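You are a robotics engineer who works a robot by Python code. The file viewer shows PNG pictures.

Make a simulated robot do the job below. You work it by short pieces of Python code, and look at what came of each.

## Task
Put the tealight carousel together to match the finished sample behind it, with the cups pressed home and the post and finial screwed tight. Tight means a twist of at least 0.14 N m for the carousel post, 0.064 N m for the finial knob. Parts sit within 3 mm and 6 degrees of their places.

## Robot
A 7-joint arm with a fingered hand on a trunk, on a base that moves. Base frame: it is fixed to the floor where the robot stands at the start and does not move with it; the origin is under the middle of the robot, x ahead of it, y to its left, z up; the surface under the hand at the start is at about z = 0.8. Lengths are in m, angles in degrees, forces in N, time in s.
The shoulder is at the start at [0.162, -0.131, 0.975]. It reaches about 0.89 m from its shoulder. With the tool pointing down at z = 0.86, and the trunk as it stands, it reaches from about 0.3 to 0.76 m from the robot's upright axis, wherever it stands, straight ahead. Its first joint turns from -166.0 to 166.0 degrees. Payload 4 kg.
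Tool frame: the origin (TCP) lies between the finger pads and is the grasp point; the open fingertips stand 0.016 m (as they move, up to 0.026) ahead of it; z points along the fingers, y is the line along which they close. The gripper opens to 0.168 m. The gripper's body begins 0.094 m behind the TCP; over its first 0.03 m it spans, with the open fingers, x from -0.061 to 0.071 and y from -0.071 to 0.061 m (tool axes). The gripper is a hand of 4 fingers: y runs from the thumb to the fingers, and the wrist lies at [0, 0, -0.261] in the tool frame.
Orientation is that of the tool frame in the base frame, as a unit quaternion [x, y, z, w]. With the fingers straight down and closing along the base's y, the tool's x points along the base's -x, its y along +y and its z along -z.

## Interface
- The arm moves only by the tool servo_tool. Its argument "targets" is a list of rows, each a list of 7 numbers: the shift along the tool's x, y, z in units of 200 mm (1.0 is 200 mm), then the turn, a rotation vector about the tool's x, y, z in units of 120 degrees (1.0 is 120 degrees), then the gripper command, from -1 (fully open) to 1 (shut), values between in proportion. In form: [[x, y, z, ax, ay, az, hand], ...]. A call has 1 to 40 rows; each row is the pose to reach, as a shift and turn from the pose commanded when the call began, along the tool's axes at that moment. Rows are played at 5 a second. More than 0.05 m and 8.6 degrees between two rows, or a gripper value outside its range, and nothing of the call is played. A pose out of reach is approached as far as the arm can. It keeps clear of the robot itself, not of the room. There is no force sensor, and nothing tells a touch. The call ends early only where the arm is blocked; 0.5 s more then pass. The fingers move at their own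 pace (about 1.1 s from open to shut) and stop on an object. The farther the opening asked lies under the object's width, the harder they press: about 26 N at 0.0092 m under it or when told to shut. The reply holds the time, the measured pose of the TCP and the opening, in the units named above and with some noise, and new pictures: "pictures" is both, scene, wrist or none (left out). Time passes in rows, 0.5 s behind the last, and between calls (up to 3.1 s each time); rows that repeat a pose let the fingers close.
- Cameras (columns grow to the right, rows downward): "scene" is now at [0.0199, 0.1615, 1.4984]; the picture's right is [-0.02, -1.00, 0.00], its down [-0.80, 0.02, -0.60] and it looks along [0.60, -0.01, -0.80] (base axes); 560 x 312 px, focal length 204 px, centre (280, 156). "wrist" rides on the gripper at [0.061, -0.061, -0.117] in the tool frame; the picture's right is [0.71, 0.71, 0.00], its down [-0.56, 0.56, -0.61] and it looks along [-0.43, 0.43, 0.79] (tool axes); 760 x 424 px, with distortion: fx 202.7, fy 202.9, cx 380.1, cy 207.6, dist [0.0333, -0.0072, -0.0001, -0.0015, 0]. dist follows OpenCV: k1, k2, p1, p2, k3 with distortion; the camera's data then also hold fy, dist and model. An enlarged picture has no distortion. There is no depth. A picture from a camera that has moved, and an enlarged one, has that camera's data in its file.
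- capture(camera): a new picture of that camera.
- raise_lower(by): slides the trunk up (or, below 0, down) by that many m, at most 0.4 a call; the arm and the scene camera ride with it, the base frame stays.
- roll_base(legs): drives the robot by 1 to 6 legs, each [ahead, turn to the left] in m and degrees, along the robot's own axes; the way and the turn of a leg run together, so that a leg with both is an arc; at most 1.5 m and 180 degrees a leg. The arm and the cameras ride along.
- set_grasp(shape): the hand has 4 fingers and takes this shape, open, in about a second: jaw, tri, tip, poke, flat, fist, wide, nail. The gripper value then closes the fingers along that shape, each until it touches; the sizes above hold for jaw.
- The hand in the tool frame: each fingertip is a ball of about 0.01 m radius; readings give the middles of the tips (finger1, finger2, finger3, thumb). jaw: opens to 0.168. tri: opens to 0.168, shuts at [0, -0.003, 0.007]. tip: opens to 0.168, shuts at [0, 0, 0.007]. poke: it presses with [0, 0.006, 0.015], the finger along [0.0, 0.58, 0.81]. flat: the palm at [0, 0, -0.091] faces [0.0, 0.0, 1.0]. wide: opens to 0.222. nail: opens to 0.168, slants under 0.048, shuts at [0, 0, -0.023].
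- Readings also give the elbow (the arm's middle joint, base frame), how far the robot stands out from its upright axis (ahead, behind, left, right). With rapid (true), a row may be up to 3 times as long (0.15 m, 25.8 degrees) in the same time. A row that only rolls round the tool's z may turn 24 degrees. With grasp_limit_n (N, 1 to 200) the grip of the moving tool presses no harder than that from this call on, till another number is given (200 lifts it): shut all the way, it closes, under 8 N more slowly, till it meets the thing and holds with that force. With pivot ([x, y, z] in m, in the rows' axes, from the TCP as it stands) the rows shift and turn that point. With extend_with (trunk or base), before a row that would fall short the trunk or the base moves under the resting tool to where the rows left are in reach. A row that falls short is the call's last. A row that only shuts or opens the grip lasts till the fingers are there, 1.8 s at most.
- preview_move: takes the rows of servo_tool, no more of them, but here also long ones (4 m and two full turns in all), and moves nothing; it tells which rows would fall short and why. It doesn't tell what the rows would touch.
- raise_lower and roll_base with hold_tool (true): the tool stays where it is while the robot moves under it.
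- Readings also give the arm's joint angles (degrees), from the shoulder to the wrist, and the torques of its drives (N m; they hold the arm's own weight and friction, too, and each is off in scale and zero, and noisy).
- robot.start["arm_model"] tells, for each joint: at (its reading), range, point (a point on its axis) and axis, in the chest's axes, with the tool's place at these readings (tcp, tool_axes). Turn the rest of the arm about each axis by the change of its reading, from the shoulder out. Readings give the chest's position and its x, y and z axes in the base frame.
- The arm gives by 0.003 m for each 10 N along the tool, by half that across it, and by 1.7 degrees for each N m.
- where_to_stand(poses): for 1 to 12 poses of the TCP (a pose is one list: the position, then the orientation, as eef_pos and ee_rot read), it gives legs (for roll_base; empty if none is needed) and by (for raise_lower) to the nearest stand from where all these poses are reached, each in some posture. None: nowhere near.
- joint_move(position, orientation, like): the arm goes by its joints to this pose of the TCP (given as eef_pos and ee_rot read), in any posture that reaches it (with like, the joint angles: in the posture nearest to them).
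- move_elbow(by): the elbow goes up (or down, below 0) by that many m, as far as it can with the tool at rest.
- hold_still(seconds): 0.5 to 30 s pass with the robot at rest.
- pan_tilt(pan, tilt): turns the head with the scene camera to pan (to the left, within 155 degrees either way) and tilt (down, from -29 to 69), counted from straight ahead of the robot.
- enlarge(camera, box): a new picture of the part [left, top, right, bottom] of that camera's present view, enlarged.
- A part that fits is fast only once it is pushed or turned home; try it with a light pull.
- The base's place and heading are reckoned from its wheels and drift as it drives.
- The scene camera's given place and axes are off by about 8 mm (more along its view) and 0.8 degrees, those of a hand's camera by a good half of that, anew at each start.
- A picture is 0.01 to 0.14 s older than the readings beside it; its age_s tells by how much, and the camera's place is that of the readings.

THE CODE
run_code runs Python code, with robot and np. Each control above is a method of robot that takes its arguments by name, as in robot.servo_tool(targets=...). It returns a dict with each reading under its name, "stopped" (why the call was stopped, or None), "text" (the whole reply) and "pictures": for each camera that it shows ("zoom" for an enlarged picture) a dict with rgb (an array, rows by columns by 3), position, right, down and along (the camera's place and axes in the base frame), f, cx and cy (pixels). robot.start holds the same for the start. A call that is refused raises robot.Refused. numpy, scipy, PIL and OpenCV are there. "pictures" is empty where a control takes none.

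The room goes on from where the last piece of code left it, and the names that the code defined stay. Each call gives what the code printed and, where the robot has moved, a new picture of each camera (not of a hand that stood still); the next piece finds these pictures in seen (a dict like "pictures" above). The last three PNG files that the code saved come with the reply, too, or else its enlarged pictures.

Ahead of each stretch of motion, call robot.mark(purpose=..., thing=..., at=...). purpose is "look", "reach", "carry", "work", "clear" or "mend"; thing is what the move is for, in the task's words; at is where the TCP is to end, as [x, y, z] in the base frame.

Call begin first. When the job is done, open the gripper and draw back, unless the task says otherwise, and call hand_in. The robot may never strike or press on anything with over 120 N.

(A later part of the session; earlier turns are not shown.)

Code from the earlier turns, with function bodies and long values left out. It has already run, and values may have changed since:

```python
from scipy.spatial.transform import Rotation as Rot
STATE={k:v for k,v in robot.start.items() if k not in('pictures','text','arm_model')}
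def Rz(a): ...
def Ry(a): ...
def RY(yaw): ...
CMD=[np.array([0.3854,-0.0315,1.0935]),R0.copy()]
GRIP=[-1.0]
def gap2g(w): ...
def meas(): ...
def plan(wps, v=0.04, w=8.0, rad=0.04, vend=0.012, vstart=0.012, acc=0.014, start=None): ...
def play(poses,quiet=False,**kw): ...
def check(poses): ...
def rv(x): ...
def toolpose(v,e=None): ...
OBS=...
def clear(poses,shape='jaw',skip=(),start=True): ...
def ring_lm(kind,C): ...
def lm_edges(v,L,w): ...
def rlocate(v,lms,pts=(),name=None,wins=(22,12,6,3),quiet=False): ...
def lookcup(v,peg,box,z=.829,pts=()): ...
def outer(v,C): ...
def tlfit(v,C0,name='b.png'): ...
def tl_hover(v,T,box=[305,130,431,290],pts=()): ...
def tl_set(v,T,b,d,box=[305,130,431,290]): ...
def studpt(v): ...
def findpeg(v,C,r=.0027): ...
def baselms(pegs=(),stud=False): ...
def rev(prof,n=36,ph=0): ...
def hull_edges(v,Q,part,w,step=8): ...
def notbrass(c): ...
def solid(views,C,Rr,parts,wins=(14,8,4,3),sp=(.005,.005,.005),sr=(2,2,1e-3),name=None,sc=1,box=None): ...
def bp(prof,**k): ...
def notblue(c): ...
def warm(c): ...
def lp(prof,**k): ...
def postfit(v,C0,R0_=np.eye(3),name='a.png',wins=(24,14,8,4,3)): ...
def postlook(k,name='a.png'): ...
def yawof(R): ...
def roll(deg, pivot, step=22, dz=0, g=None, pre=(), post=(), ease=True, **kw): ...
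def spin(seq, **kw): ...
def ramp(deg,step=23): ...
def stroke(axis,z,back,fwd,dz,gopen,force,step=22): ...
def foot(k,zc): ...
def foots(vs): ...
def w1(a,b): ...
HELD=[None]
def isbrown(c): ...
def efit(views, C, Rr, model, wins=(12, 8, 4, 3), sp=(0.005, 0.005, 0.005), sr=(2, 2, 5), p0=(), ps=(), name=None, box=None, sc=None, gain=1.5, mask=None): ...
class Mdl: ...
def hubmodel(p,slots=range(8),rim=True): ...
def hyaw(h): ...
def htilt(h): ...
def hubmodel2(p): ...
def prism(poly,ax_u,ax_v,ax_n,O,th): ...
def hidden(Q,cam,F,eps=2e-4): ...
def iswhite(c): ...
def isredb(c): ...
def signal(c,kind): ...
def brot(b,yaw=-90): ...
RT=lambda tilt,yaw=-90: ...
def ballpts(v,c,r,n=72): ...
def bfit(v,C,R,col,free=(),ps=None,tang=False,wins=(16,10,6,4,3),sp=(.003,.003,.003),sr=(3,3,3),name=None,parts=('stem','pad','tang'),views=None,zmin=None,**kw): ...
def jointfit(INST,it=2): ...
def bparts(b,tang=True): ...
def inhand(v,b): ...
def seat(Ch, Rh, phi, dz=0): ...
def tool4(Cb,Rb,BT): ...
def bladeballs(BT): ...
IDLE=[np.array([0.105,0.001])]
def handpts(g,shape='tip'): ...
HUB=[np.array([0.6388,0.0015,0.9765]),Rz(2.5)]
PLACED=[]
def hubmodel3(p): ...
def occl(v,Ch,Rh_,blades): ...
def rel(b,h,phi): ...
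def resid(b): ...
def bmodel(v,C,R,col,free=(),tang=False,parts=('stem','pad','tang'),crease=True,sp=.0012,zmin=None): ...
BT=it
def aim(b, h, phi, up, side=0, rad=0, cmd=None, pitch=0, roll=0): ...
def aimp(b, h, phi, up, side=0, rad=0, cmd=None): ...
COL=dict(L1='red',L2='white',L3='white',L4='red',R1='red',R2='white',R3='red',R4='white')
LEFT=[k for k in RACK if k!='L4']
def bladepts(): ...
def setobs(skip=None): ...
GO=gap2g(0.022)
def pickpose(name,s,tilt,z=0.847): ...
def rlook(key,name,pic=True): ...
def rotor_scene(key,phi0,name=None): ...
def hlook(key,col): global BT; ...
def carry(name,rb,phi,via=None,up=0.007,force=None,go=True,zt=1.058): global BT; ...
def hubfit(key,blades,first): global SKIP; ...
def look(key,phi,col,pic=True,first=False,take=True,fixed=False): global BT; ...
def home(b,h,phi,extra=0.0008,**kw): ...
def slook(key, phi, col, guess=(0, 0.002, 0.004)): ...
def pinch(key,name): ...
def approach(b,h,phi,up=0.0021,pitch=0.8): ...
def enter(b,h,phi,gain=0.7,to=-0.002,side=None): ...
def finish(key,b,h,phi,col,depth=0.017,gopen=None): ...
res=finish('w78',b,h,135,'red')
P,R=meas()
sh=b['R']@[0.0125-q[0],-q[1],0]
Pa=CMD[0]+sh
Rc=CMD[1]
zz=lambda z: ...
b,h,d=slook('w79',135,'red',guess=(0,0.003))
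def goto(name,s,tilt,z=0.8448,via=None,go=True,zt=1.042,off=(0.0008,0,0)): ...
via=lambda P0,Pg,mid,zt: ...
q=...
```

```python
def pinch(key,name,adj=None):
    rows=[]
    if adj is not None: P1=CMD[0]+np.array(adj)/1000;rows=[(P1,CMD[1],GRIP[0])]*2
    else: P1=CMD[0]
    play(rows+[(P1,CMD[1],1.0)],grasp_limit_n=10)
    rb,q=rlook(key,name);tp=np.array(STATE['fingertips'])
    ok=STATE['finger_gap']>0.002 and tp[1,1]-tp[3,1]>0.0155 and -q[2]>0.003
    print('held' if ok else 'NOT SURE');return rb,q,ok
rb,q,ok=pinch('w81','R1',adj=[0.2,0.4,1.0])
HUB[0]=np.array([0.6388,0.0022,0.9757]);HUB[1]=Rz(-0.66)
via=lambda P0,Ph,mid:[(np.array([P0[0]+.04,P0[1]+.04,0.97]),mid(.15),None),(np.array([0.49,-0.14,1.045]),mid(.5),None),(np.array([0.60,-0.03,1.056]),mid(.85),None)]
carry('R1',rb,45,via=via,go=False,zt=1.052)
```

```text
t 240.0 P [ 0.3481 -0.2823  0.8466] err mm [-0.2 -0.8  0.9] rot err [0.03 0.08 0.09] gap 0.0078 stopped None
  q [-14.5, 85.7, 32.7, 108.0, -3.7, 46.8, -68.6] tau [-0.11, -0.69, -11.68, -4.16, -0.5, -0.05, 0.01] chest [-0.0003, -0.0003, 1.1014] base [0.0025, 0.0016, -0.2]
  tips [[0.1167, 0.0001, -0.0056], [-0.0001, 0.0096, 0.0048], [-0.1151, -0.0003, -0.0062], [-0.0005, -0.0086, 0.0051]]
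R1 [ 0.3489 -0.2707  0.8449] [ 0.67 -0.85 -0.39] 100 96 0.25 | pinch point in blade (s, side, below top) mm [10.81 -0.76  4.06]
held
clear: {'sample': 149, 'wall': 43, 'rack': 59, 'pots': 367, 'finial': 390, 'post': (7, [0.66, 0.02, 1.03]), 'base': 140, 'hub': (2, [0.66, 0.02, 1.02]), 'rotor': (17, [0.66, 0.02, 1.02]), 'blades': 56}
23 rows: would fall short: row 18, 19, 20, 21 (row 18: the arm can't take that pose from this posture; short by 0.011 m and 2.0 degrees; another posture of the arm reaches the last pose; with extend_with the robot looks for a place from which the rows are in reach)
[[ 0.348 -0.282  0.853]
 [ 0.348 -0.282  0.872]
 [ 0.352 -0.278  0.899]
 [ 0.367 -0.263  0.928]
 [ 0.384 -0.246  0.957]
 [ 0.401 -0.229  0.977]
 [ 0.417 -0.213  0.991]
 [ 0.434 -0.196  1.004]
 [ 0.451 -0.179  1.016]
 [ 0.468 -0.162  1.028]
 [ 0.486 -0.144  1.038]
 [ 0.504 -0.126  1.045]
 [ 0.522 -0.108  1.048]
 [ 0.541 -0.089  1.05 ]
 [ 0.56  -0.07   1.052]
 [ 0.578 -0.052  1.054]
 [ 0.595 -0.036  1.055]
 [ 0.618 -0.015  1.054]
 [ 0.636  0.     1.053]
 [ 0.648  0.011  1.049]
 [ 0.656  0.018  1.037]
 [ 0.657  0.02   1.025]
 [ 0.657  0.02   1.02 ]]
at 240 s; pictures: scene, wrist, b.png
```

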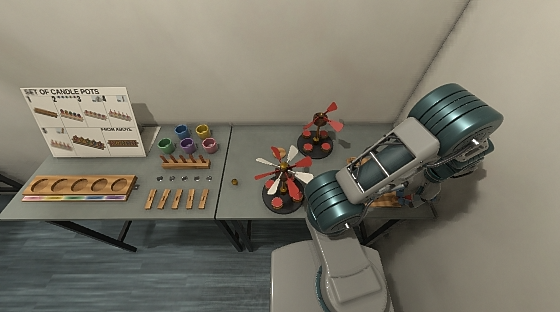

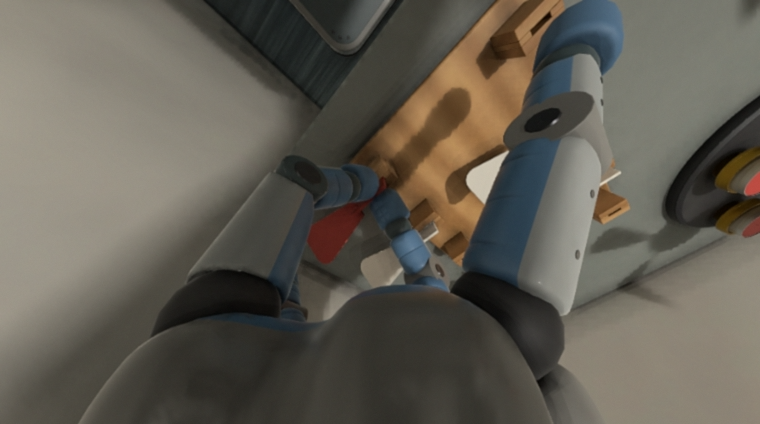

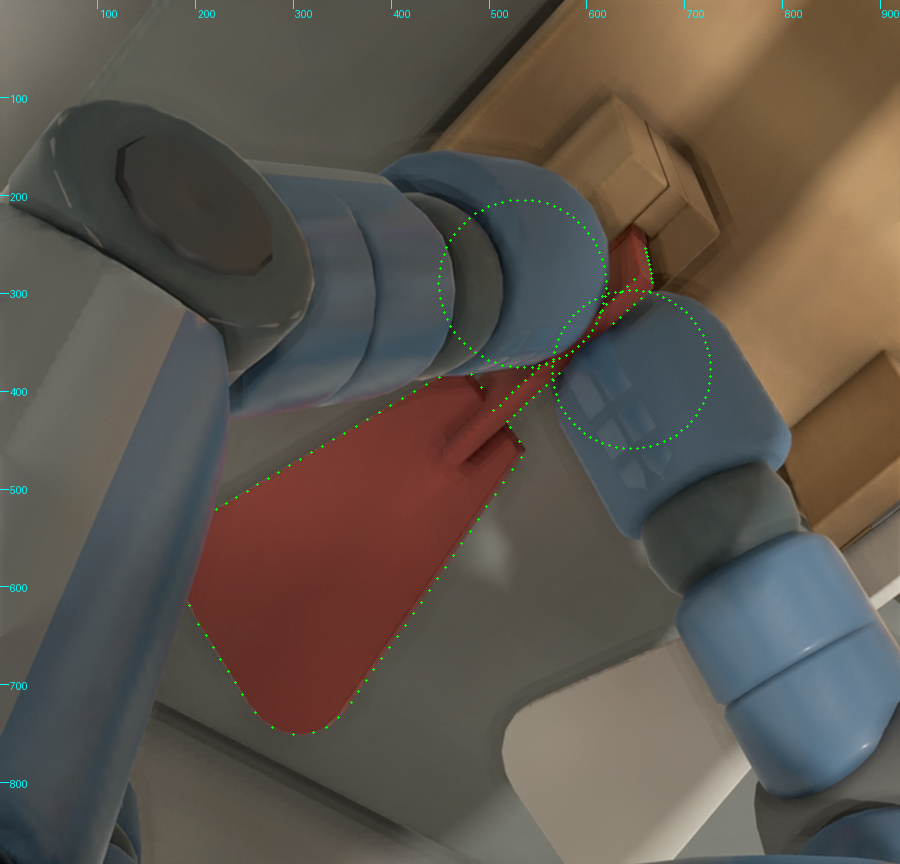

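```python
def carry(name,rb,phi,via=None,up=0.006,force=None,go=True,zt=1.052,tt=0,sag=1.0):
    global BT
    P,R=meas();BT=(R.T@(rb['C']-P),R.T@rb['R']@Ry(sag));HELD[0]=bladeballs(BT)
    Ph,Rh=tool4(*seat(*HUB,phi,0.023+up),BT)
    P0=CMD[0].copy();R0_=CMD[1];y0=yawof(R0_);dy=((yawof(Rh)-y0+180)%360)-180;mid=lambda t:Rz(dy*t)@RT(tt)
    u=np.r_[(Ph-P0)[:2],0];L=np.linalg.norm(u);u/=L
    w=[(P0+[-.0005,0,0.046],None,None)]+(via(P0,Ph,mid) if via else [(np.r_[(P0+u*.2*L)[:2],1.0],mid(.25),None),(np.r_[(P0+u*.5*L)[:2],zt],mid(.6),None)])+[(np.r_[(Ph-u*.012)[:2],zt],mid(.97),None),(np.r_[Ph[:2],Ph[2]+.012],Rh,None),(Ph,None,None)]
    ps=plan(w,v=0.042,rad=[.012]+[.05]*(len(w)-4)+[.025,.006],vend=0.005,vstart=0.004,acc=0.011)
    setobs(name);c=clear([p for p in ps if p[0][2]>.88],shape='tip',start=False);ok=check(ps)
    if go and ok and c>0.0012:
        robot.mark(purpose='carry',thing=COL[name]+' blade',at=[float(x) for x in Ph-[0,0,.023+up]])
        play(ps,**({'grasp_limit_n':force} if force else {}));LEFT.remove(name);return True
    return False
for tt in(0,3):
    carry('R1',rb,45,via=via,go=False,tt=tt)
```

```text
clear: {'sample': 144, 'wall': 41, 'rack': 57, 'pots': 367, 'finial': 390, 'post': (7, [0.66, 0.02, 1.03]), 'base': 139, 'hub': (3, [0.66, 0.02, 1.02]), 'rotor': (18, [0.66, 0.02, 1.02]), 'blades': 55}
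24 rows: every row is in reach
clear: {'sample': 145, 'wall': 43, 'rack': 58, 'pots': 367, 'finial': 390, 'post': (7, [0.66, 0.02, 1.03]), 'base': 139, 'hub': (3, [0.66, 0.02, 1.02]), 'rotor': (18, [0.66, 0.02, 1.02]), 'blades': 55}
23 rows: every row is in reach
at 240 s; pictures: scene, wrist
```

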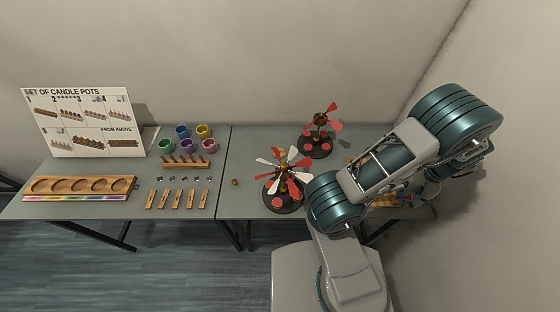

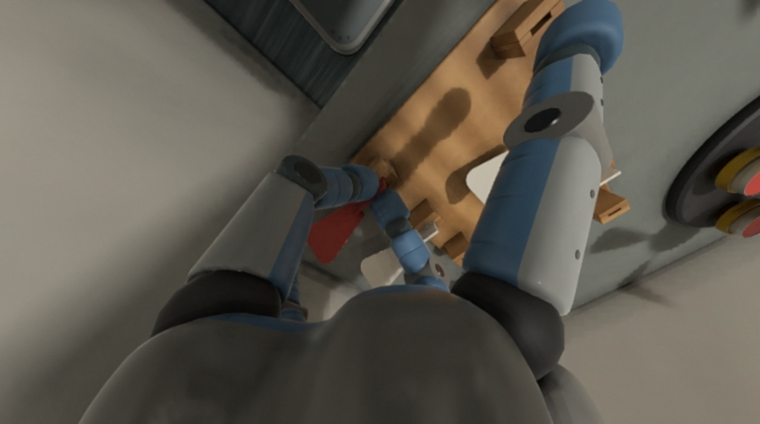

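```python
if carry('R1',rb,45,via=via,tt=2,force=7): b,h=look('w82',45,'red',first=True)
```

```text
clear: {'sample': 145, 'wall': 41, 'rack': 57, 'pots': 367, 'finial': 390, 'post': (7, [0.66, 0.02, 1.03]), 'base': 139, 'hub': (3, [0.66, 0.02, 1.02]), 'rotor': (18, [0.66, 0.02, 1.02]), 'blades': 55}
24 rows: every row is in reach
t 245.5 P [0.6571 0.0208 1.0202] err mm [-0.8  0.9  1.4] rot err [-0.07  0.07  0.01] gap 0.0058 stopped None
  q [-11.6, 5.4, 33.1, 69.2, 30.9, 80.9, -158.9] tau [0.13, 0.36, -14.44, -5.85, 0.05, 0.09, 0.03] chest [-0.0008, -0.0012, 1.1022] base [0.0025, 0.0016, -0.2]
  tips [[0.098, -0.0005, 0.0053], [-0.0001, 0.0096, 0.0048], [-0.098, -0.0003, 0.0047], [0.0003, -0.0075, 0.0049]]
w82 hub [0.6391 0.0031 0.9763] yaw -0.60 [-0.41  0.01] (171, 158, 0.36) | blade in tool [11.55  0.06  1.74] (111, 111, 0.24)
   tang tip - slot mouth (radial, sideways, up) mm [-1.49  0.95  8.46]  roll,pitch,yaw [1.9  0.55 0.18]
at 246 s; pictures: scene, wrist, a.png
```

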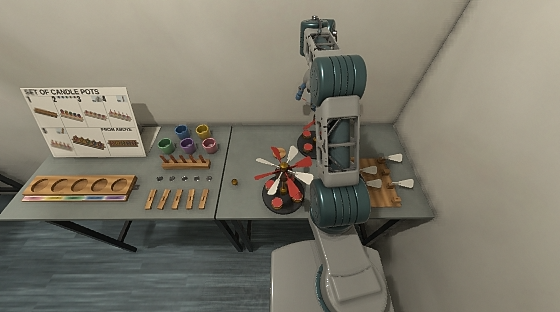

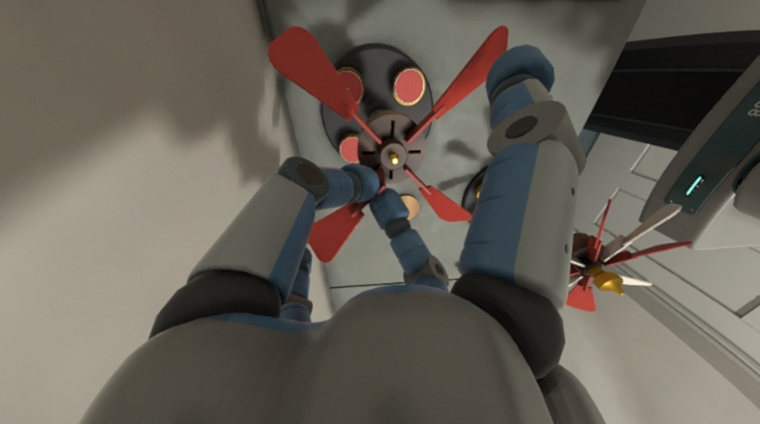

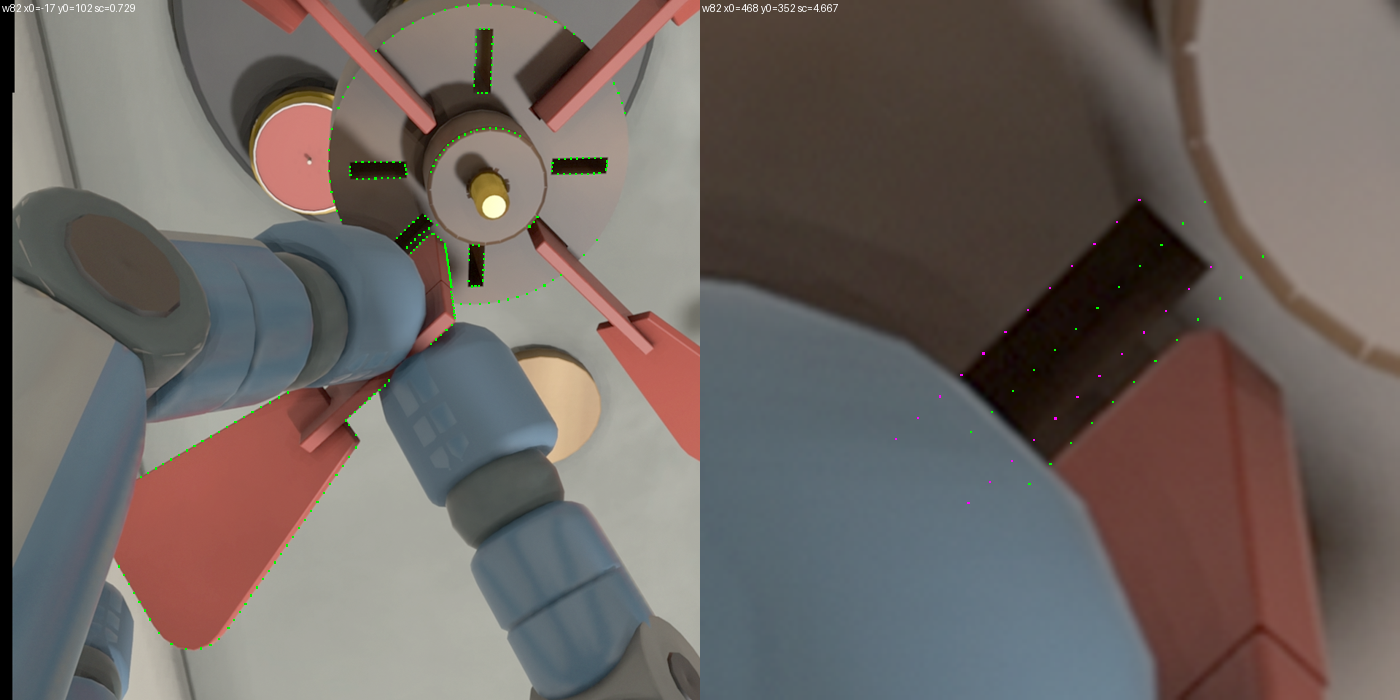

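```python
def approach(b,h,phi,up=0.0021,pitch=0.8,keep=0.25):
    d_,a=rel(b,h,phi)
    Pn,Rn=aim(b,h,phi,up,side=0.0,pitch=pitch,roll=keep*a[0]);d=Pn-CMD[0];P0=CMD[0].copy();w=Rot.from_matrix(CMD[1].T@Rn).as_rotvec();R0_=CMD[1]
    ps=[(P0+d*[t,t,tz],R0_@rv(w*t),1.0) for t,tz in((.45,.25),(.9,.55),(1,.82),(1,1))]
    if check(ps+[(Pn-[0,0,.02],Rn,1.0)]): play(ps);return True
if approach(b,h,45,pitch=0.9): b,h=look('w83',45,'red')
```

```text
5 rows: every row is in reach
t 246.7 P [0.6579 0.022  1.012 ] err mm [-1.3  1.  -0.4] rot err [-0.06 -0.07  0.14] gap 0.0058 stopped None
  q [-12.5, 5.9, 32.6, 71.5, 30.2, 78.1, -157.4] tau [0.12, 0.37, -14.34, -5.65, 0.09, -0.1, 0.03] chest [-0.0009, -0.001, 1.1021] base [0.0025, 0.0016, -0.2]
  tips [[0.098, -0.0005, 0.0053], [-0.0001, 0.0096, 0.0048], [-0.098, -0.0003, 0.0047], [0.0003, -0.0075, 0.0049]]
w83 hub [0.6386 0.0038 0.9754] yaw -0.56 [-0.4  -0.05] (158, 149, 0.34) | blade in tool [11.49  0.16  1.96] (110, 110, 0.2)
   tang tip - slot mouth (radial, sideways, up) mm [-0.23 -0.2   0.94]  roll,pitch,yaw [0.71 0.73 0.05]
at 247 s; pictures: scene, wrist, a.png
```

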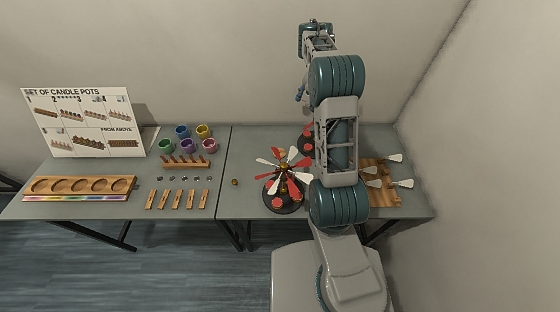

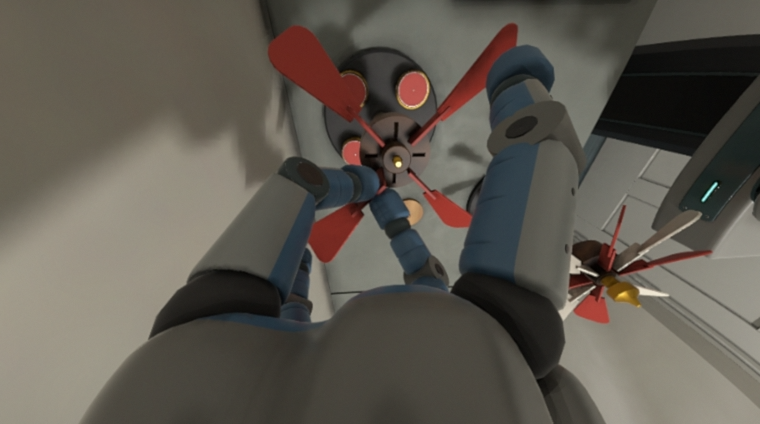

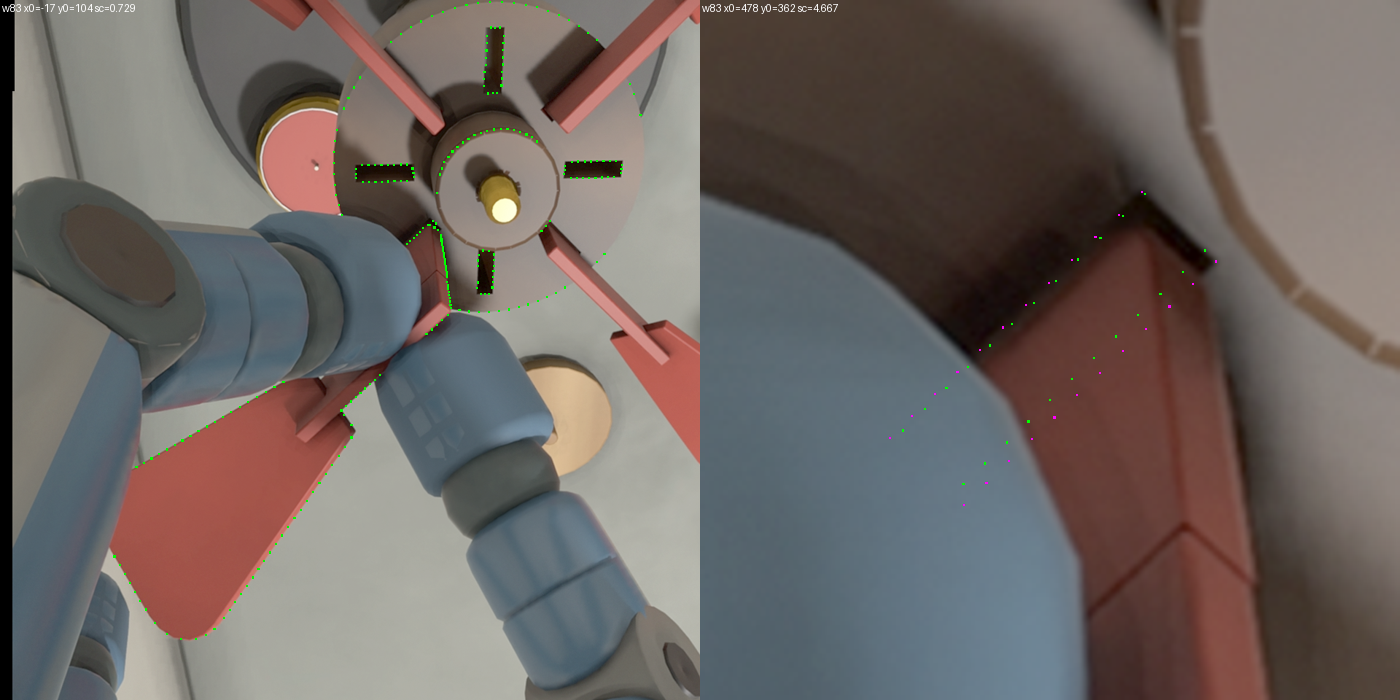

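```python
enter(b,h,45,gain=0.6,side=0.00018)
b,h=look('w84',45,'red')
```

```text
t 247.8 P [0.659  0.0216 1.0111] err mm [-0.2  0.4  1.7] rot err [-0.01 -0.17  0.15] gap 0.007 stopped None
  q [-12.8, 6.4, 32.6, 72.0, 28.9, 77.5, -156.3] tau [0.1, 0.33, -13.99, -5.67, 0.08, -0.07, 0.03] chest [-0.0008, -0.001, 1.1021] base [0.0025, 0.0016, -0.2]
  tips [[0.098, -0.0005, 0.0053], [0.0002, 0.0077, 0.0038], [-0.098, -0.0003, 0.0047], [0.0007, -0.0088, 0.0043]]
w84 hub [0.6393 0.0029 0.9772] yaw -0.56 [-0.41 -0.1 ] (156, 147, 0.38) | blade in tool [11.36 -0.1   2.  ] (113, 108, 0.22)
   tang tip - slot mouth (radial, sideways, up) mm [ 0.61 -0.05 -1.81]  roll,pitch,yaw [ 1.33  0.59 -0.07]
at 248 s; pictures: scene, wrist, a.png
```

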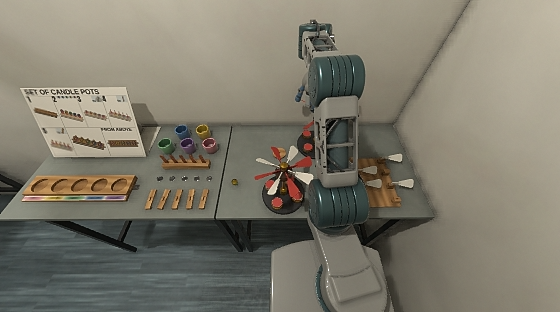

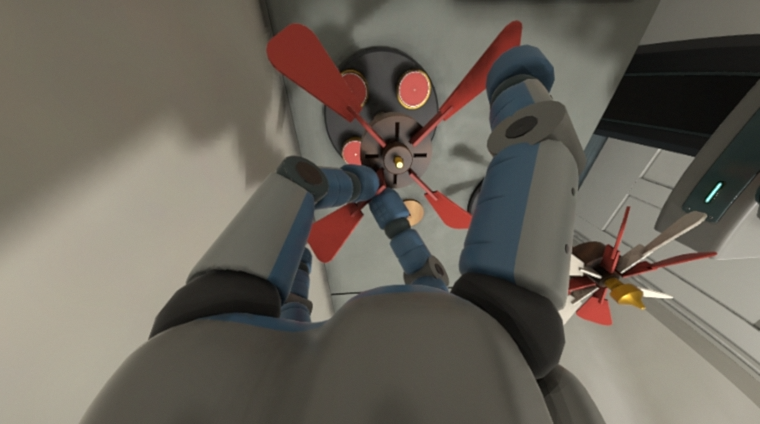

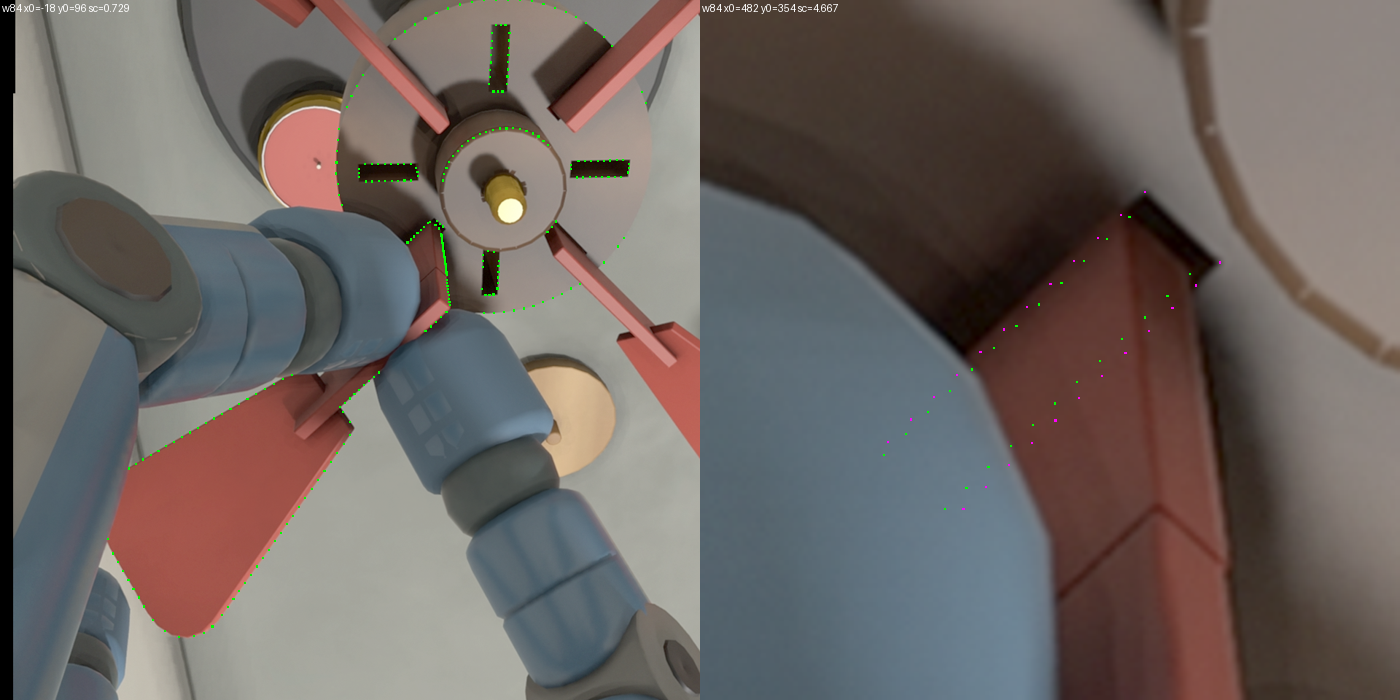

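```python
def tipballs(tp):
    # fingertip balls and the last link, from the readings
    out=[]
    for i in(1,3):
        sg=np.sign(tp[i,1])
        for t in np.linspace(0,.03,7): out.append([tp[i,0],tp[i,1]+sg*t*np.sin(np.radians(52)),tp[i,2]-t*np.cos(np.radians(52)),.0105+.03*t])
    for i in(0,2): out.append([*tp[i],.011])
    return np.array(out)
def slide(b,h,phi,maxd=0.0195,margin=0.0015):
    d,a=rel(b,h,phi);Cs,Rs=seat(h['C'],h['R'],phi);setobs();P,R=toolpose(b['obs'][0][0]);B=tipballs(np.array(STATE['fingertips']))
    for depth in np.arange(maxd,0.008,-.0005):
        Q=P+Rs@[0,0,-depth-d[2]]+B[:,:3]@R.T;c=np.minimum(OBS['rotor'](Q),OBS['hub'](Q)+.001)-B[:,3]
        if c.min()>margin: break
    print('depth',round(depth*1000,1),'limited by ball',c.argmin())
    P1=CMD[0]+Rs@[-.6*d[0],-.3*d[1],-depth-d[2]]
    play(plan([(P1,None,None)],v=0.007,vstart=0.004,vend=0.003))
    q=b['R'].T@(P+R@[0,0,.006]-b['C'])
    return depth,q,Rs,STATE['eef_pos'][2]-CMD[0][2]<0.003
def press(key,phi,col,depth,q,Rs,gop=gap2g(0.013),sp=0.0125):
    HELD[0]=None;P1=CMD[0].copy();Rc=CMD[1];Pa=P1+Rs@[sp-q[0],0,0];zz=lambda z:np.r_[Pa[:2],z];zt=1.0005+0.023-depth+0.004
    robot.mark(purpose='work',thing=col+' blade',at=[float(x) for x in zz(1.0005)])
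    play([(P1,Rc,gop),(P1+[0,0,.008],Rc,gop),(zz(zt-.001),Rc,gop),(zz(zt),Rc,1.0),(zz(zt),Rc,1.0)]+[(zz(zt+(1.0005-zt)*t),Rc,1.0) for t in(.4,.77,1)],grasp_limit_n=10)
    return slook(key,phi,col,guess=(0,0.003,0.006))
depth,q,Rs,ok=slide(b,h,45)
if ok: b,h,d=press('w85',45,'red',depth,q,Rs)
```

```text
depth 14.0 limited by ball 14
t 248.7 P [0.66   0.0213 0.9964] err mm [ 1.1  0.4 -0.9] rot err [-0.01 -0.17  0.15] gap 0.0069 stopped None
  q [-13.5, 8.0, 33.0, 74.0, 24.8, 75.4, -152.9] tau [-0.12, 0.37, -14.2, -5.61, 0.05, -0.17, 0.01] chest [-0.0009, -0.001, 1.1022] base [0.0025, 0.0016, -0.2]
  tips [[0.098, -0.0005, 0.0053], [0.0002, 0.0077, 0.0038], [-0.098, -0.0003, 0.0047], [0.0007, -0.0088, 0.0043]]
t 251.3 P [0.66   0.0233 1.0014] err mm [-0.1  1.3  0.9] rot err [-0.01 -0.17  0.15] gap 0.0003 stopped None
  q [-13.1, 7.1, 32.9, 73.3, 25.9, 76.1, -153.6] tau [0.27, 0.16, -13.68, -5.19, 0.04, -0.02, 0.04] chest [-0.001, -0.001, 1.1022] base [0.0025, 0.0016, -0.2]
  tips [[0.1133, 0.0001, -0.0041], [0.0008, 0.0062, 0.0064], [-0.1131, -0.0008, -0.0038], [0.0001, -0.0053, 0.0062]]
w85 hub [0.6395 0.0032 0.9764] yaw -0.56 [-1.15  0.42] (152, 146, 0.36) blade off seat mm [ 0.   -0.08  0.59] [ 0.1  -0.1  -0.31] (49, 48, 0.1)
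at 251 s; pictures: scene, wrist, a.png
```

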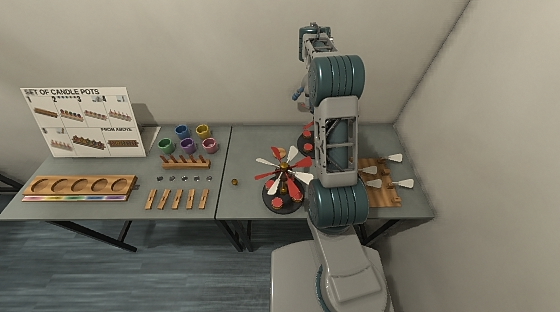

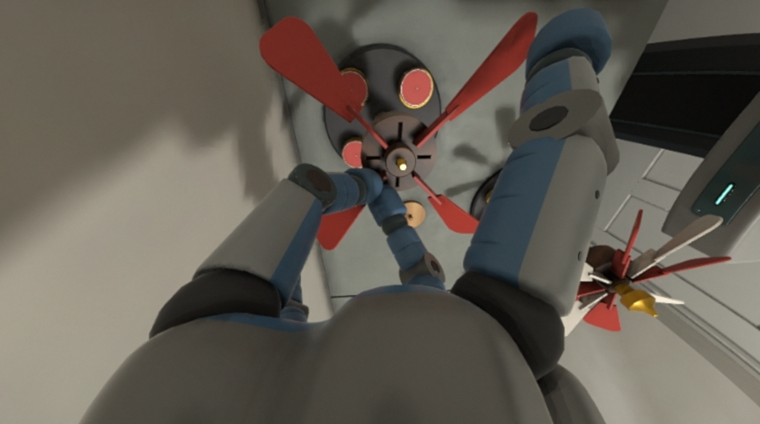

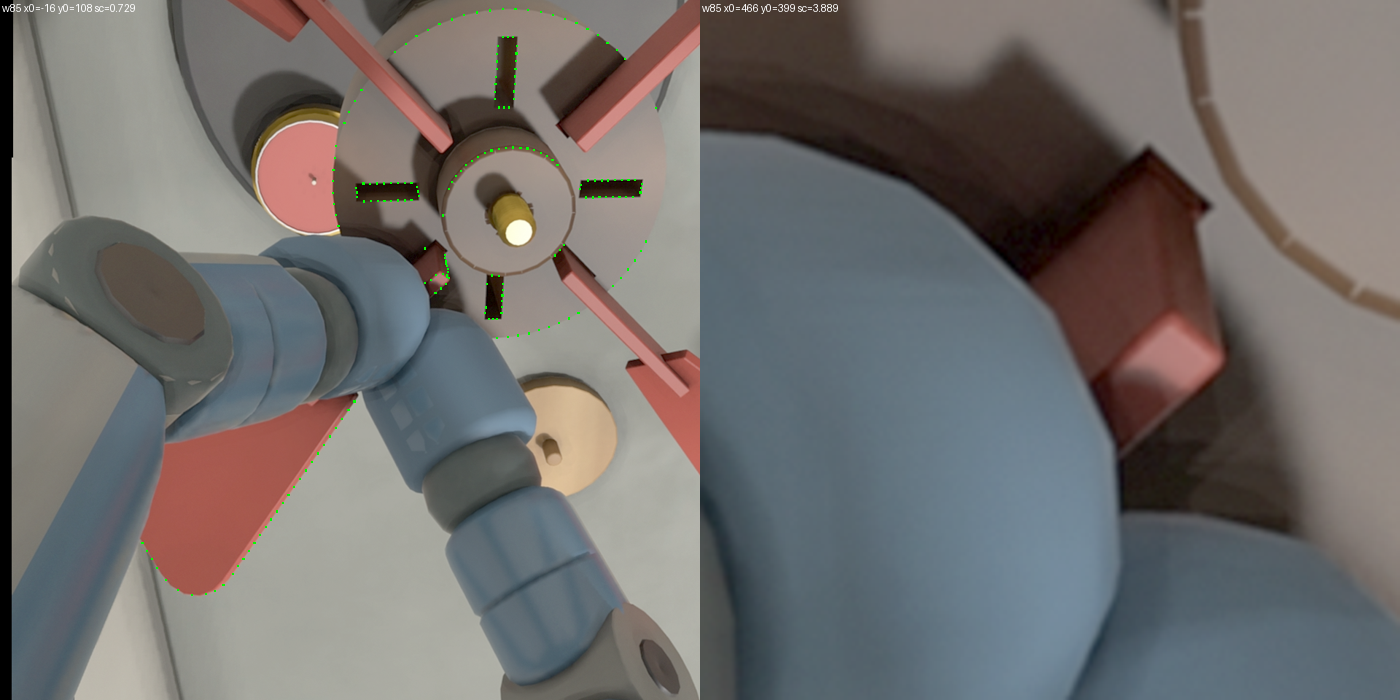

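```python
PLACED.append((1,'red'));HELD[0]=None;HUB[0]=np.array([0.6388,0.0022,0.9757]);HUB[1]=Rz(-0.56)
def goto(name,s,tilt,z=0.8450,via=None,go=True,zt=1.045,off=(0.0008,0,0)):
    Pg,Rg=pickpose(name,s,tilt,z);Pg=Pg+off;P0=CMD[0].copy();R0_=CMD[1];setobs(name);G0=GRIP[0];y0=yawof(R0_)
    dy=((yawof(Rg)-y0+180)%360)-180;mid=lambda t:RY(y0+dy*t)
    u=np.r_[(Pg-P0)[:2],0];L=np.linalg.norm(u);u/=L
    back=0.010 if name[0]=='R' else 0
    w=[(np.r_[P0[:2],zt],mid(0),None)]+(via(P0,Pg,mid,zt) if via else [(np.r_[(P0+u*.45*L)[:2],zt],mid(.6),None)])+[([Pg[0],Pg[1]+2*back,0.95],Rg,None),([Pg[0],Pg[1]+back,0.885],None,None),(Pg,None,None)]
    ps=plan(w,v=0.042,rad=[.02]+[.05]*(len(w)-3)+[.02],vend=0.005,vstart=0.008)
    ps=[(p,R_,G0 if i==0 else GO) for i,(p,R_,g) in enumerate(ps)]
    c=clear(ps[1:],shape='tip',start=False);ok=check(ps)
    if go and ok and c>0.003:
        robot.mark(purpose='reach',thing=COL[name]+' blade',at=[float(x) for x in Pg]);play(ps);print('stands out',STATE['stands out']);return True
    print(np.round([p[0] for p in ps],3));return False
via=lambda P0,Pg,mid,zt:[(np.array([0.60,-0.03,zt+.002]),mid(.2),None),(np.array([0.50,-0.13,1.03]),mid(.72),None)]
if goto('L3',0.017,0,via=via): rb,q=rlook('w86','L3')
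```

```text
clear: {'sample': 79, 'wall': (24, [0.65, 0.02, 1.04]), 'rack': (15, [0.47, -0.16, 0.84]), 'pots': 373, 'finial': 373, 'post': 30, 'base': 78, 'hub': 37, 'rotor': 30, 'blades': (17, [0.47, -0.16, 0.84])}
24 rows: every row is in reach
t 256.5 P [ 0.4746 -0.1624  0.8457] err mm [ 2.2 -0.1  0.7] rot err [ 0.16  0.   -0.  ] gap 0.0234 stopped None
  q [-18.1, 58.0, 25.2, 120.9, -0.1, 34.0, -40.0] tau [0.31, 0.34, -10.9, -3.76, 0.02, -0.03, -0.03] chest [-0.0008, -0.001, 1.1019] base [0.0025, 0.0016, -0.2]
  tips [[0.1236, 0.0009, -0.0132], [-0.0002, 0.0213, 0.0064], [-0.1239, 0.0, -0.0123], [0.0, -0.0204, 0.008]]
stands out [0.545, 0.255, 0.267, 0.299]
L3 [ 0.4739 -0.1456  0.8446] [ 1.01 -0.25 -0.47] 143 138 0.23 | pinch point in blade (s, side, below top) mm [16.88  0.84  4.66]
at 257 s; pictures: scene, wrist, b.png
```

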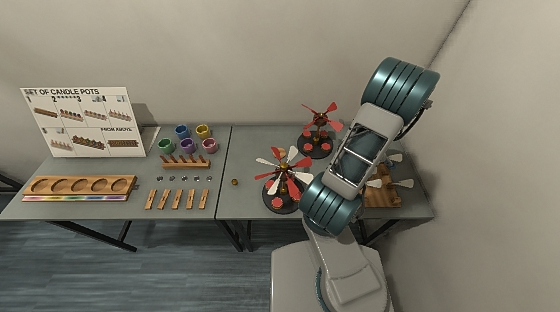

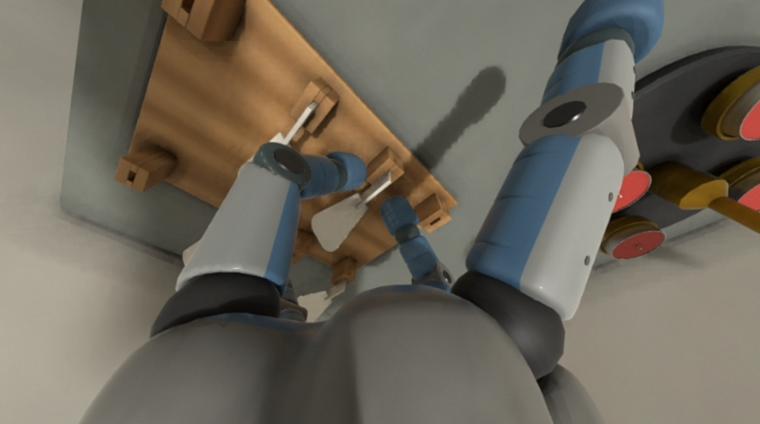

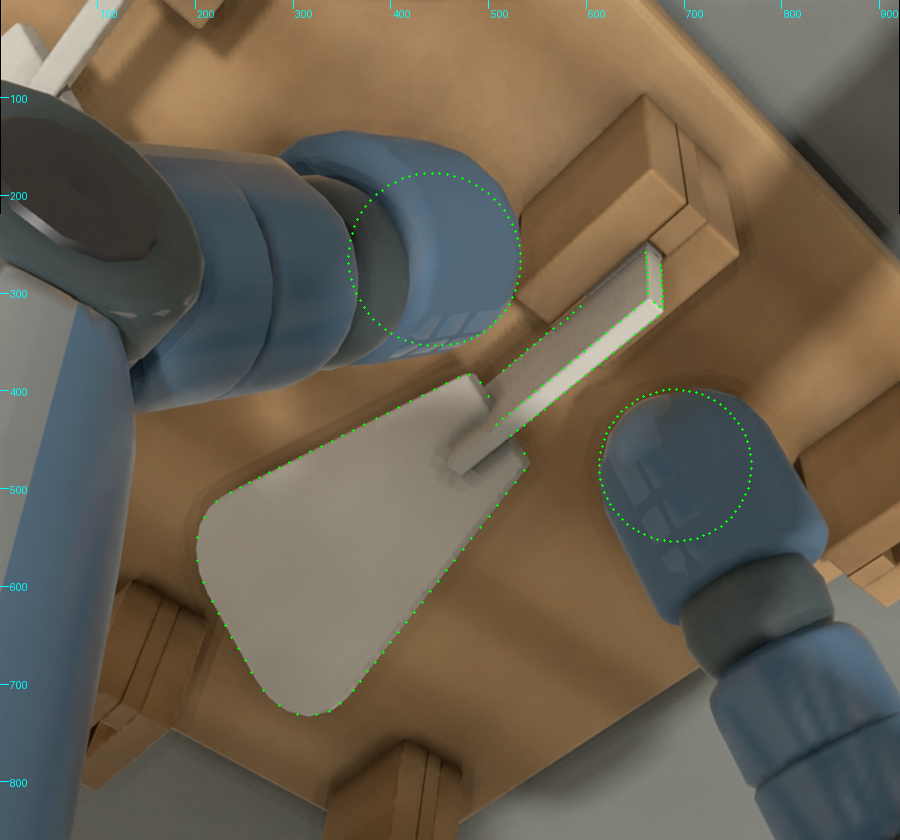

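```python
rb,q,ok=pinch('w87','L3')
if ok and carry('L3',rb,-90,tt=0,force=7): b,h=look('w88',-90,'white',first=True)
```

```text
t 257.9 P [ 0.4729 -0.162   0.8473] err mm [0.5 0.3 2.3] rot err [ 0.08  0.08 -0.  ] gap 0.0079 stopped None
  q [-18.1, 58.1, 25.0, 121.0, -0.1, 34.1, -40.1] tau [0.23, -0.09, -10.03, -3.52, -0.14, -0.01, -0.02] chest [-0.0011, -0.001, 1.1019] base [0.0025, 0.0016, -0.2]
  tips [[0.1205, 0.0, -0.0099], [0.0002, 0.0086, 0.005], [-0.1218, 0.0001, -0.0105], [-0.0001, -0.0088, 0.0048]]
L3 [ 0.4738 -0.1454  0.8452] [0.4  1.36 0.02] 90 85 0.3 | pinch point in blade (s, side, below top) mm [16.61 -0.81  3.79]
held
clear: {'sample': 113, 'wall': 78, 'rack': 59, 'pots': 388, 'finial': 372, 'post': (10, [0.64, -0.03, 1.02]), 'base': 97, 'hub': (3, [0.64, -0.03, 1.02]), 'rotor': (7, [0.64, -0.03, 1.02]), 'blades': 51}
14 rows: every row is in reach
t 261.2 P [ 0.6379 -0.028   1.021 ] err mm [0.3 0.8 1.8] rot err [-0.06  0.06  0.08] gap 0.0061 stopped None
  q [-22.4, 33.1, 24.5, 81.8, 4.0, 72.2, -14.0] tau [0.69, 0.28, -12.69, -5.83, -0.07, -0.08, -0.05] chest [-0.0008, -0.0011, 1.1019] base [0.0025, 0.0016, -0.2]
  tips [[0.0987, 0.0001, 0.0053], [0.0002, 0.0086, 0.005], [-0.098, -0.0002, 0.0052], [-0.0001, -0.0088, 0.0048]]
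w88 hub [0.6402 0.002  0.9767] yaw -0.57 [0.15 0.09] (175, 171, 0.15) | blade in tool [17.    0.05  0.03] (136, 123, 0.18)
   tang tip - slot mouth (radial, sideways, up) mm [-1.96 -0.62  8.85]  roll,pitch,yaw [2.35 0.5  0.22]
at 261 s; pictures: scene, wrist, b.png, a.png
```

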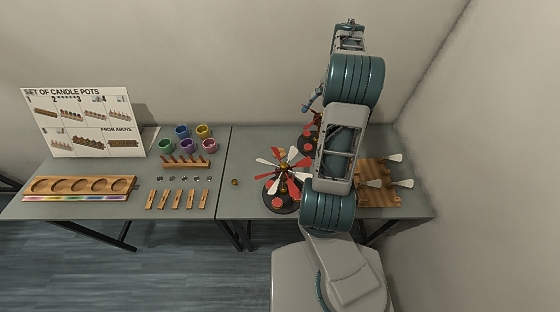

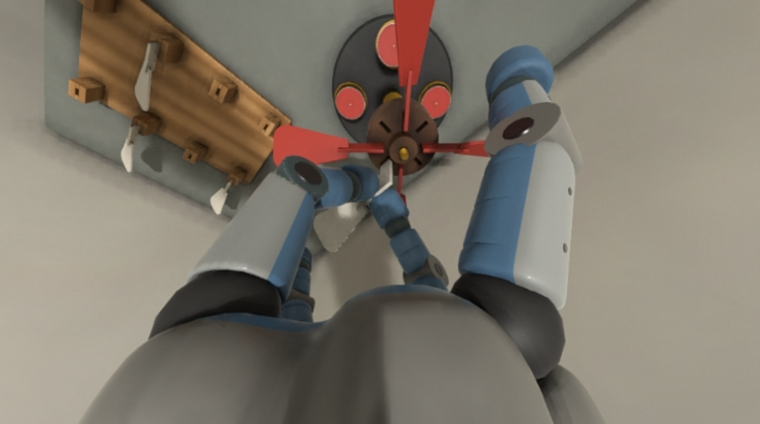

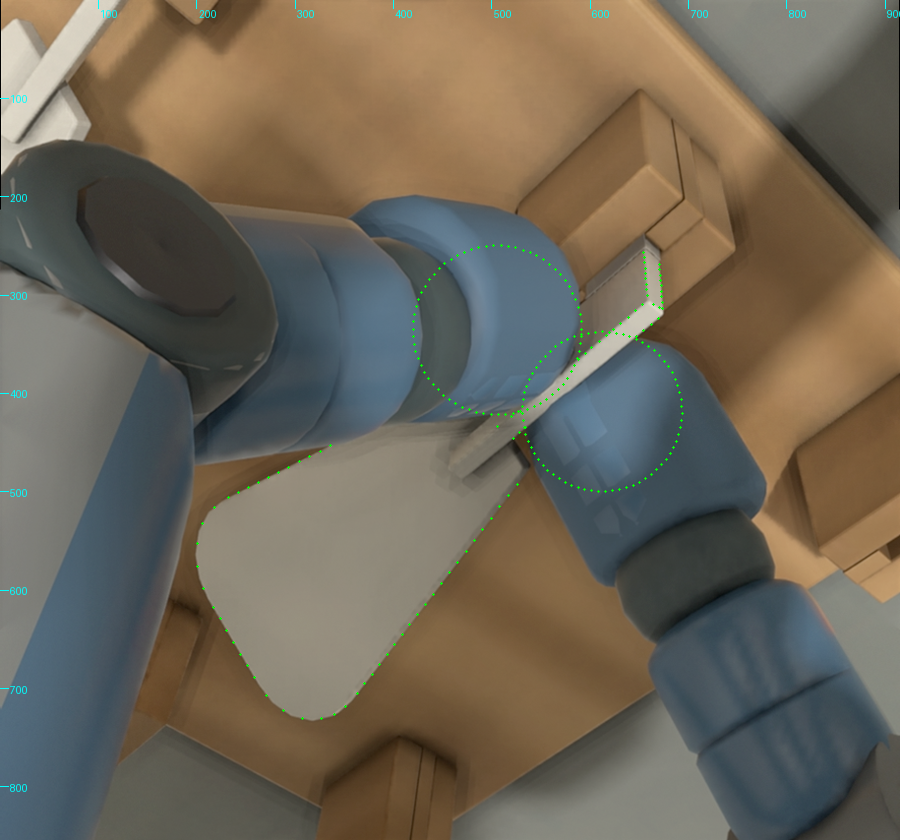

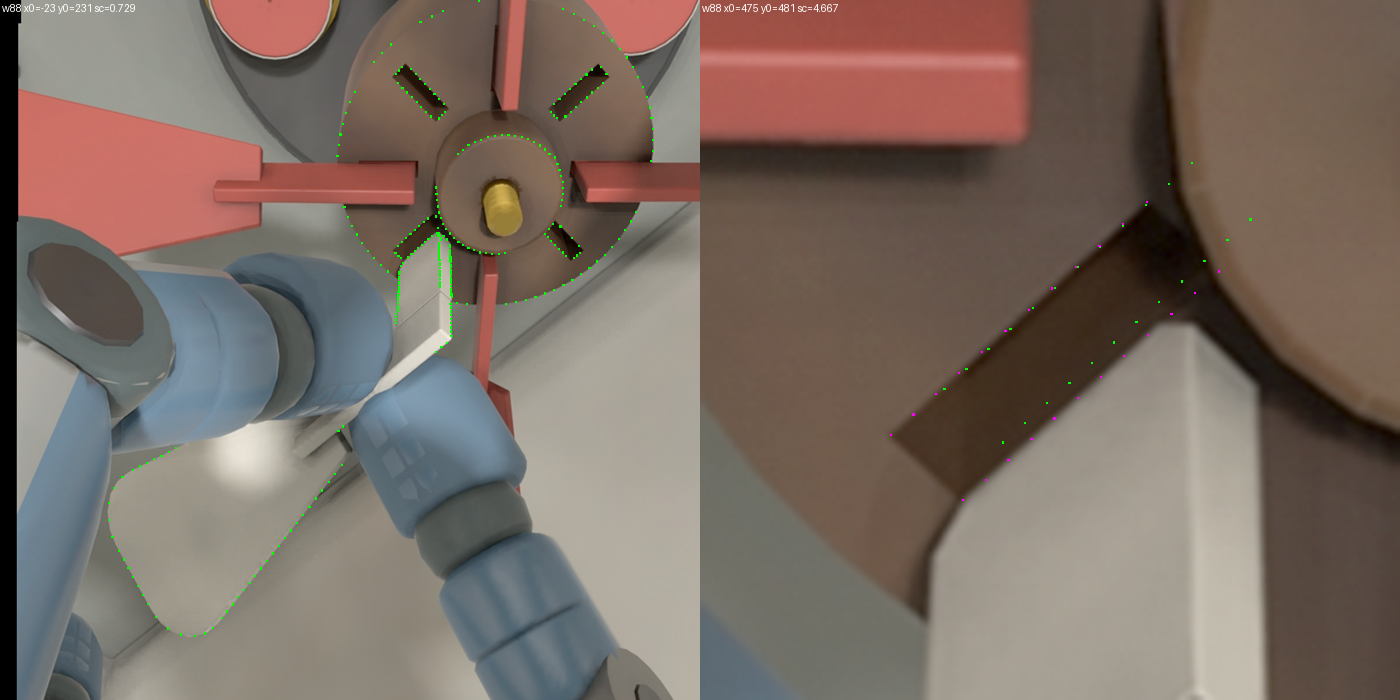

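```python
if approach(b,h,-90,pitch=0.5): b,h=look('w89',-90,'white')
```

```text
5 rows: every row is in reach
t 262.3 P [ 0.6387 -0.0303  1.0126] err mm [-0.5  0.5  0.1] rot err [-0.06 -0.08 -0.21] gap 0.006 stopped None
  q [-21.5, 31.9, 26.7, 79.8, 5.2, 73.6, -14.4] tau [0.04, 0.2, -13.34, -5.72, 0.05, -0.03, -0.01] chest [-0.0009, -0.001, 1.1019] base [0.0025, 0.0016, -0.2]
  tips [[0.0987, 0.0001, 0.0053], [0.0002, 0.0086, 0.005], [-0.098, -0.0002, 0.0052], [-0.0001, -0.0088, 0.0048]]
w89 hub [0.6396 0.003  0.9754] yaw -0.53 [0.12 0.05] (169, 162, 0.16) | blade in tool [17.02  0.08 -0.03] (136, 122, 0.16)
   tang tip - slot mouth (radial, sideways, up) mm [ 1.31 -0.11  1.78]  roll,pitch,yaw [ 0.51  0.61 -0.29]
at 262 s; pictures: scene, wrist, a.png
```

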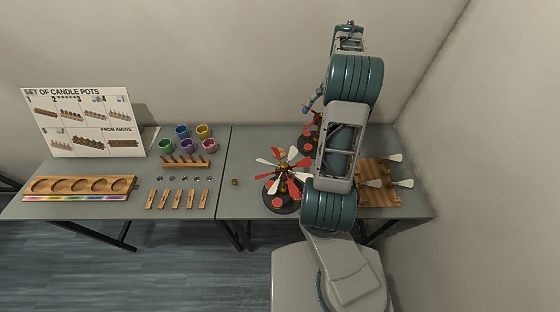

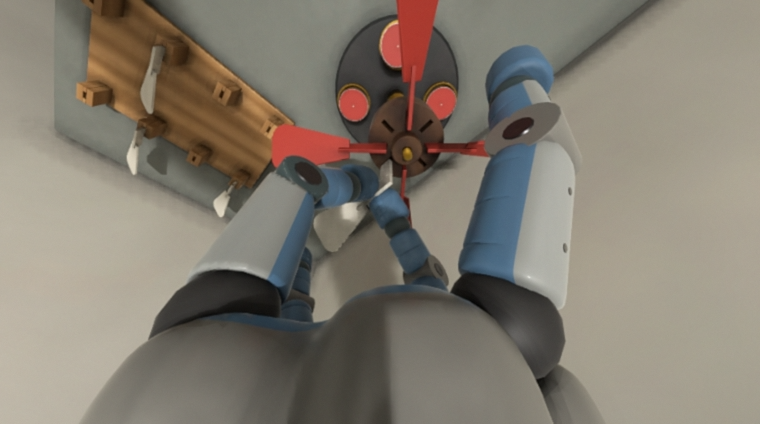

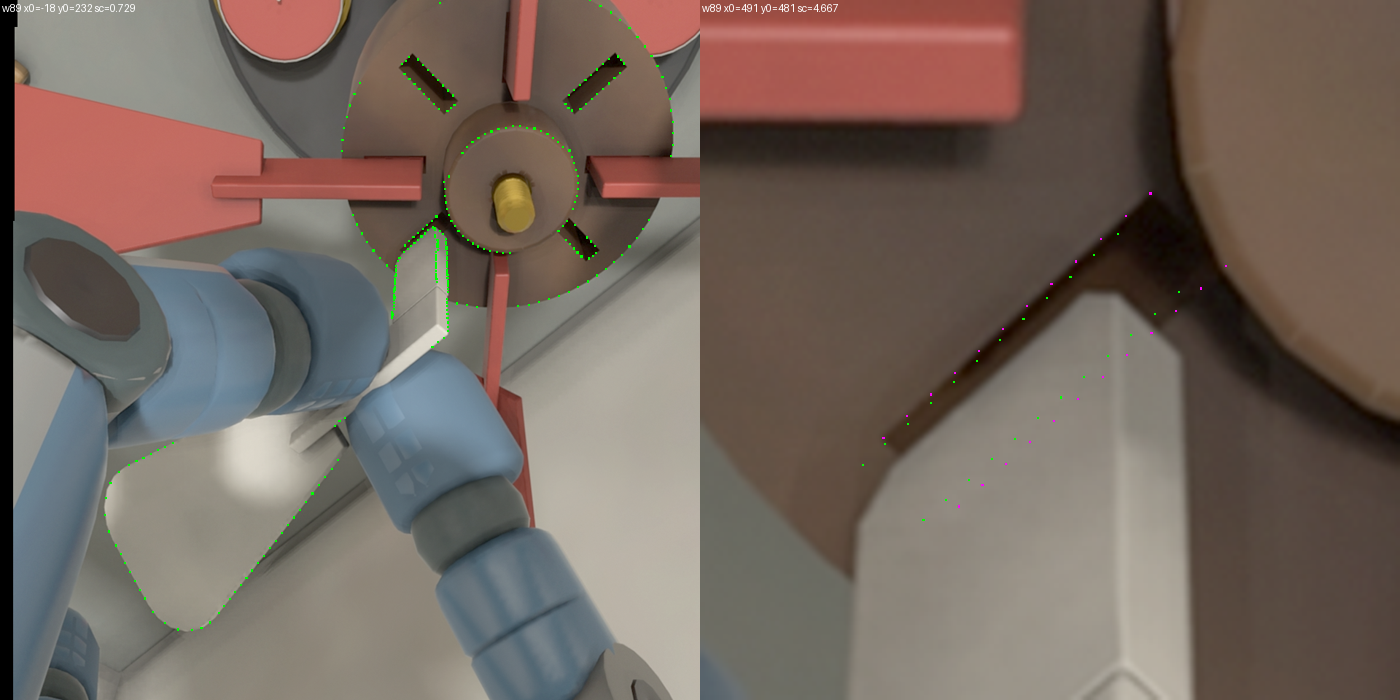

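```python
enter(b,h,-90,gain=0.55,side=0.00005)
b,h=look('w90',-90,'white')
```

```text
t 263.4 P [ 0.637  -0.0295  1.0101] err mm [-2.2  0.6  1.4] rot err [-0.06 -0.08 -0.21] gap 0.006 stopped None
  q [-21.7, 32.1, 26.6, 80.6, 5.0, 72.9, -14.2] tau [0.12, 0.37, -13.26, -5.72, -0.06, -0.01, 0.0] chest [-0.0009, -0.001, 1.1019] base [0.0025, 0.0016, -0.2]
  tips [[0.0987, 0.0001, 0.0053], [0.0002, 0.0086, 0.005], [-0.098, -0.0002, 0.0052], [-0.0001, -0.0088, 0.0048]]
w90 hub [0.6389 0.0023 0.9762] yaw -0.60 [0.14 0.02] (161, 153, 0.2) | blade in tool [17.08  0.13 -0.03] (116, 100, 0.19)
   tang tip - slot mouth (radial, sideways, up) mm [-0.2  -0.89 -1.49]  roll,pitch,yaw [ 0.77  0.55 -0.43]
at 263 s; pictures: scene, wrist, a.png
```

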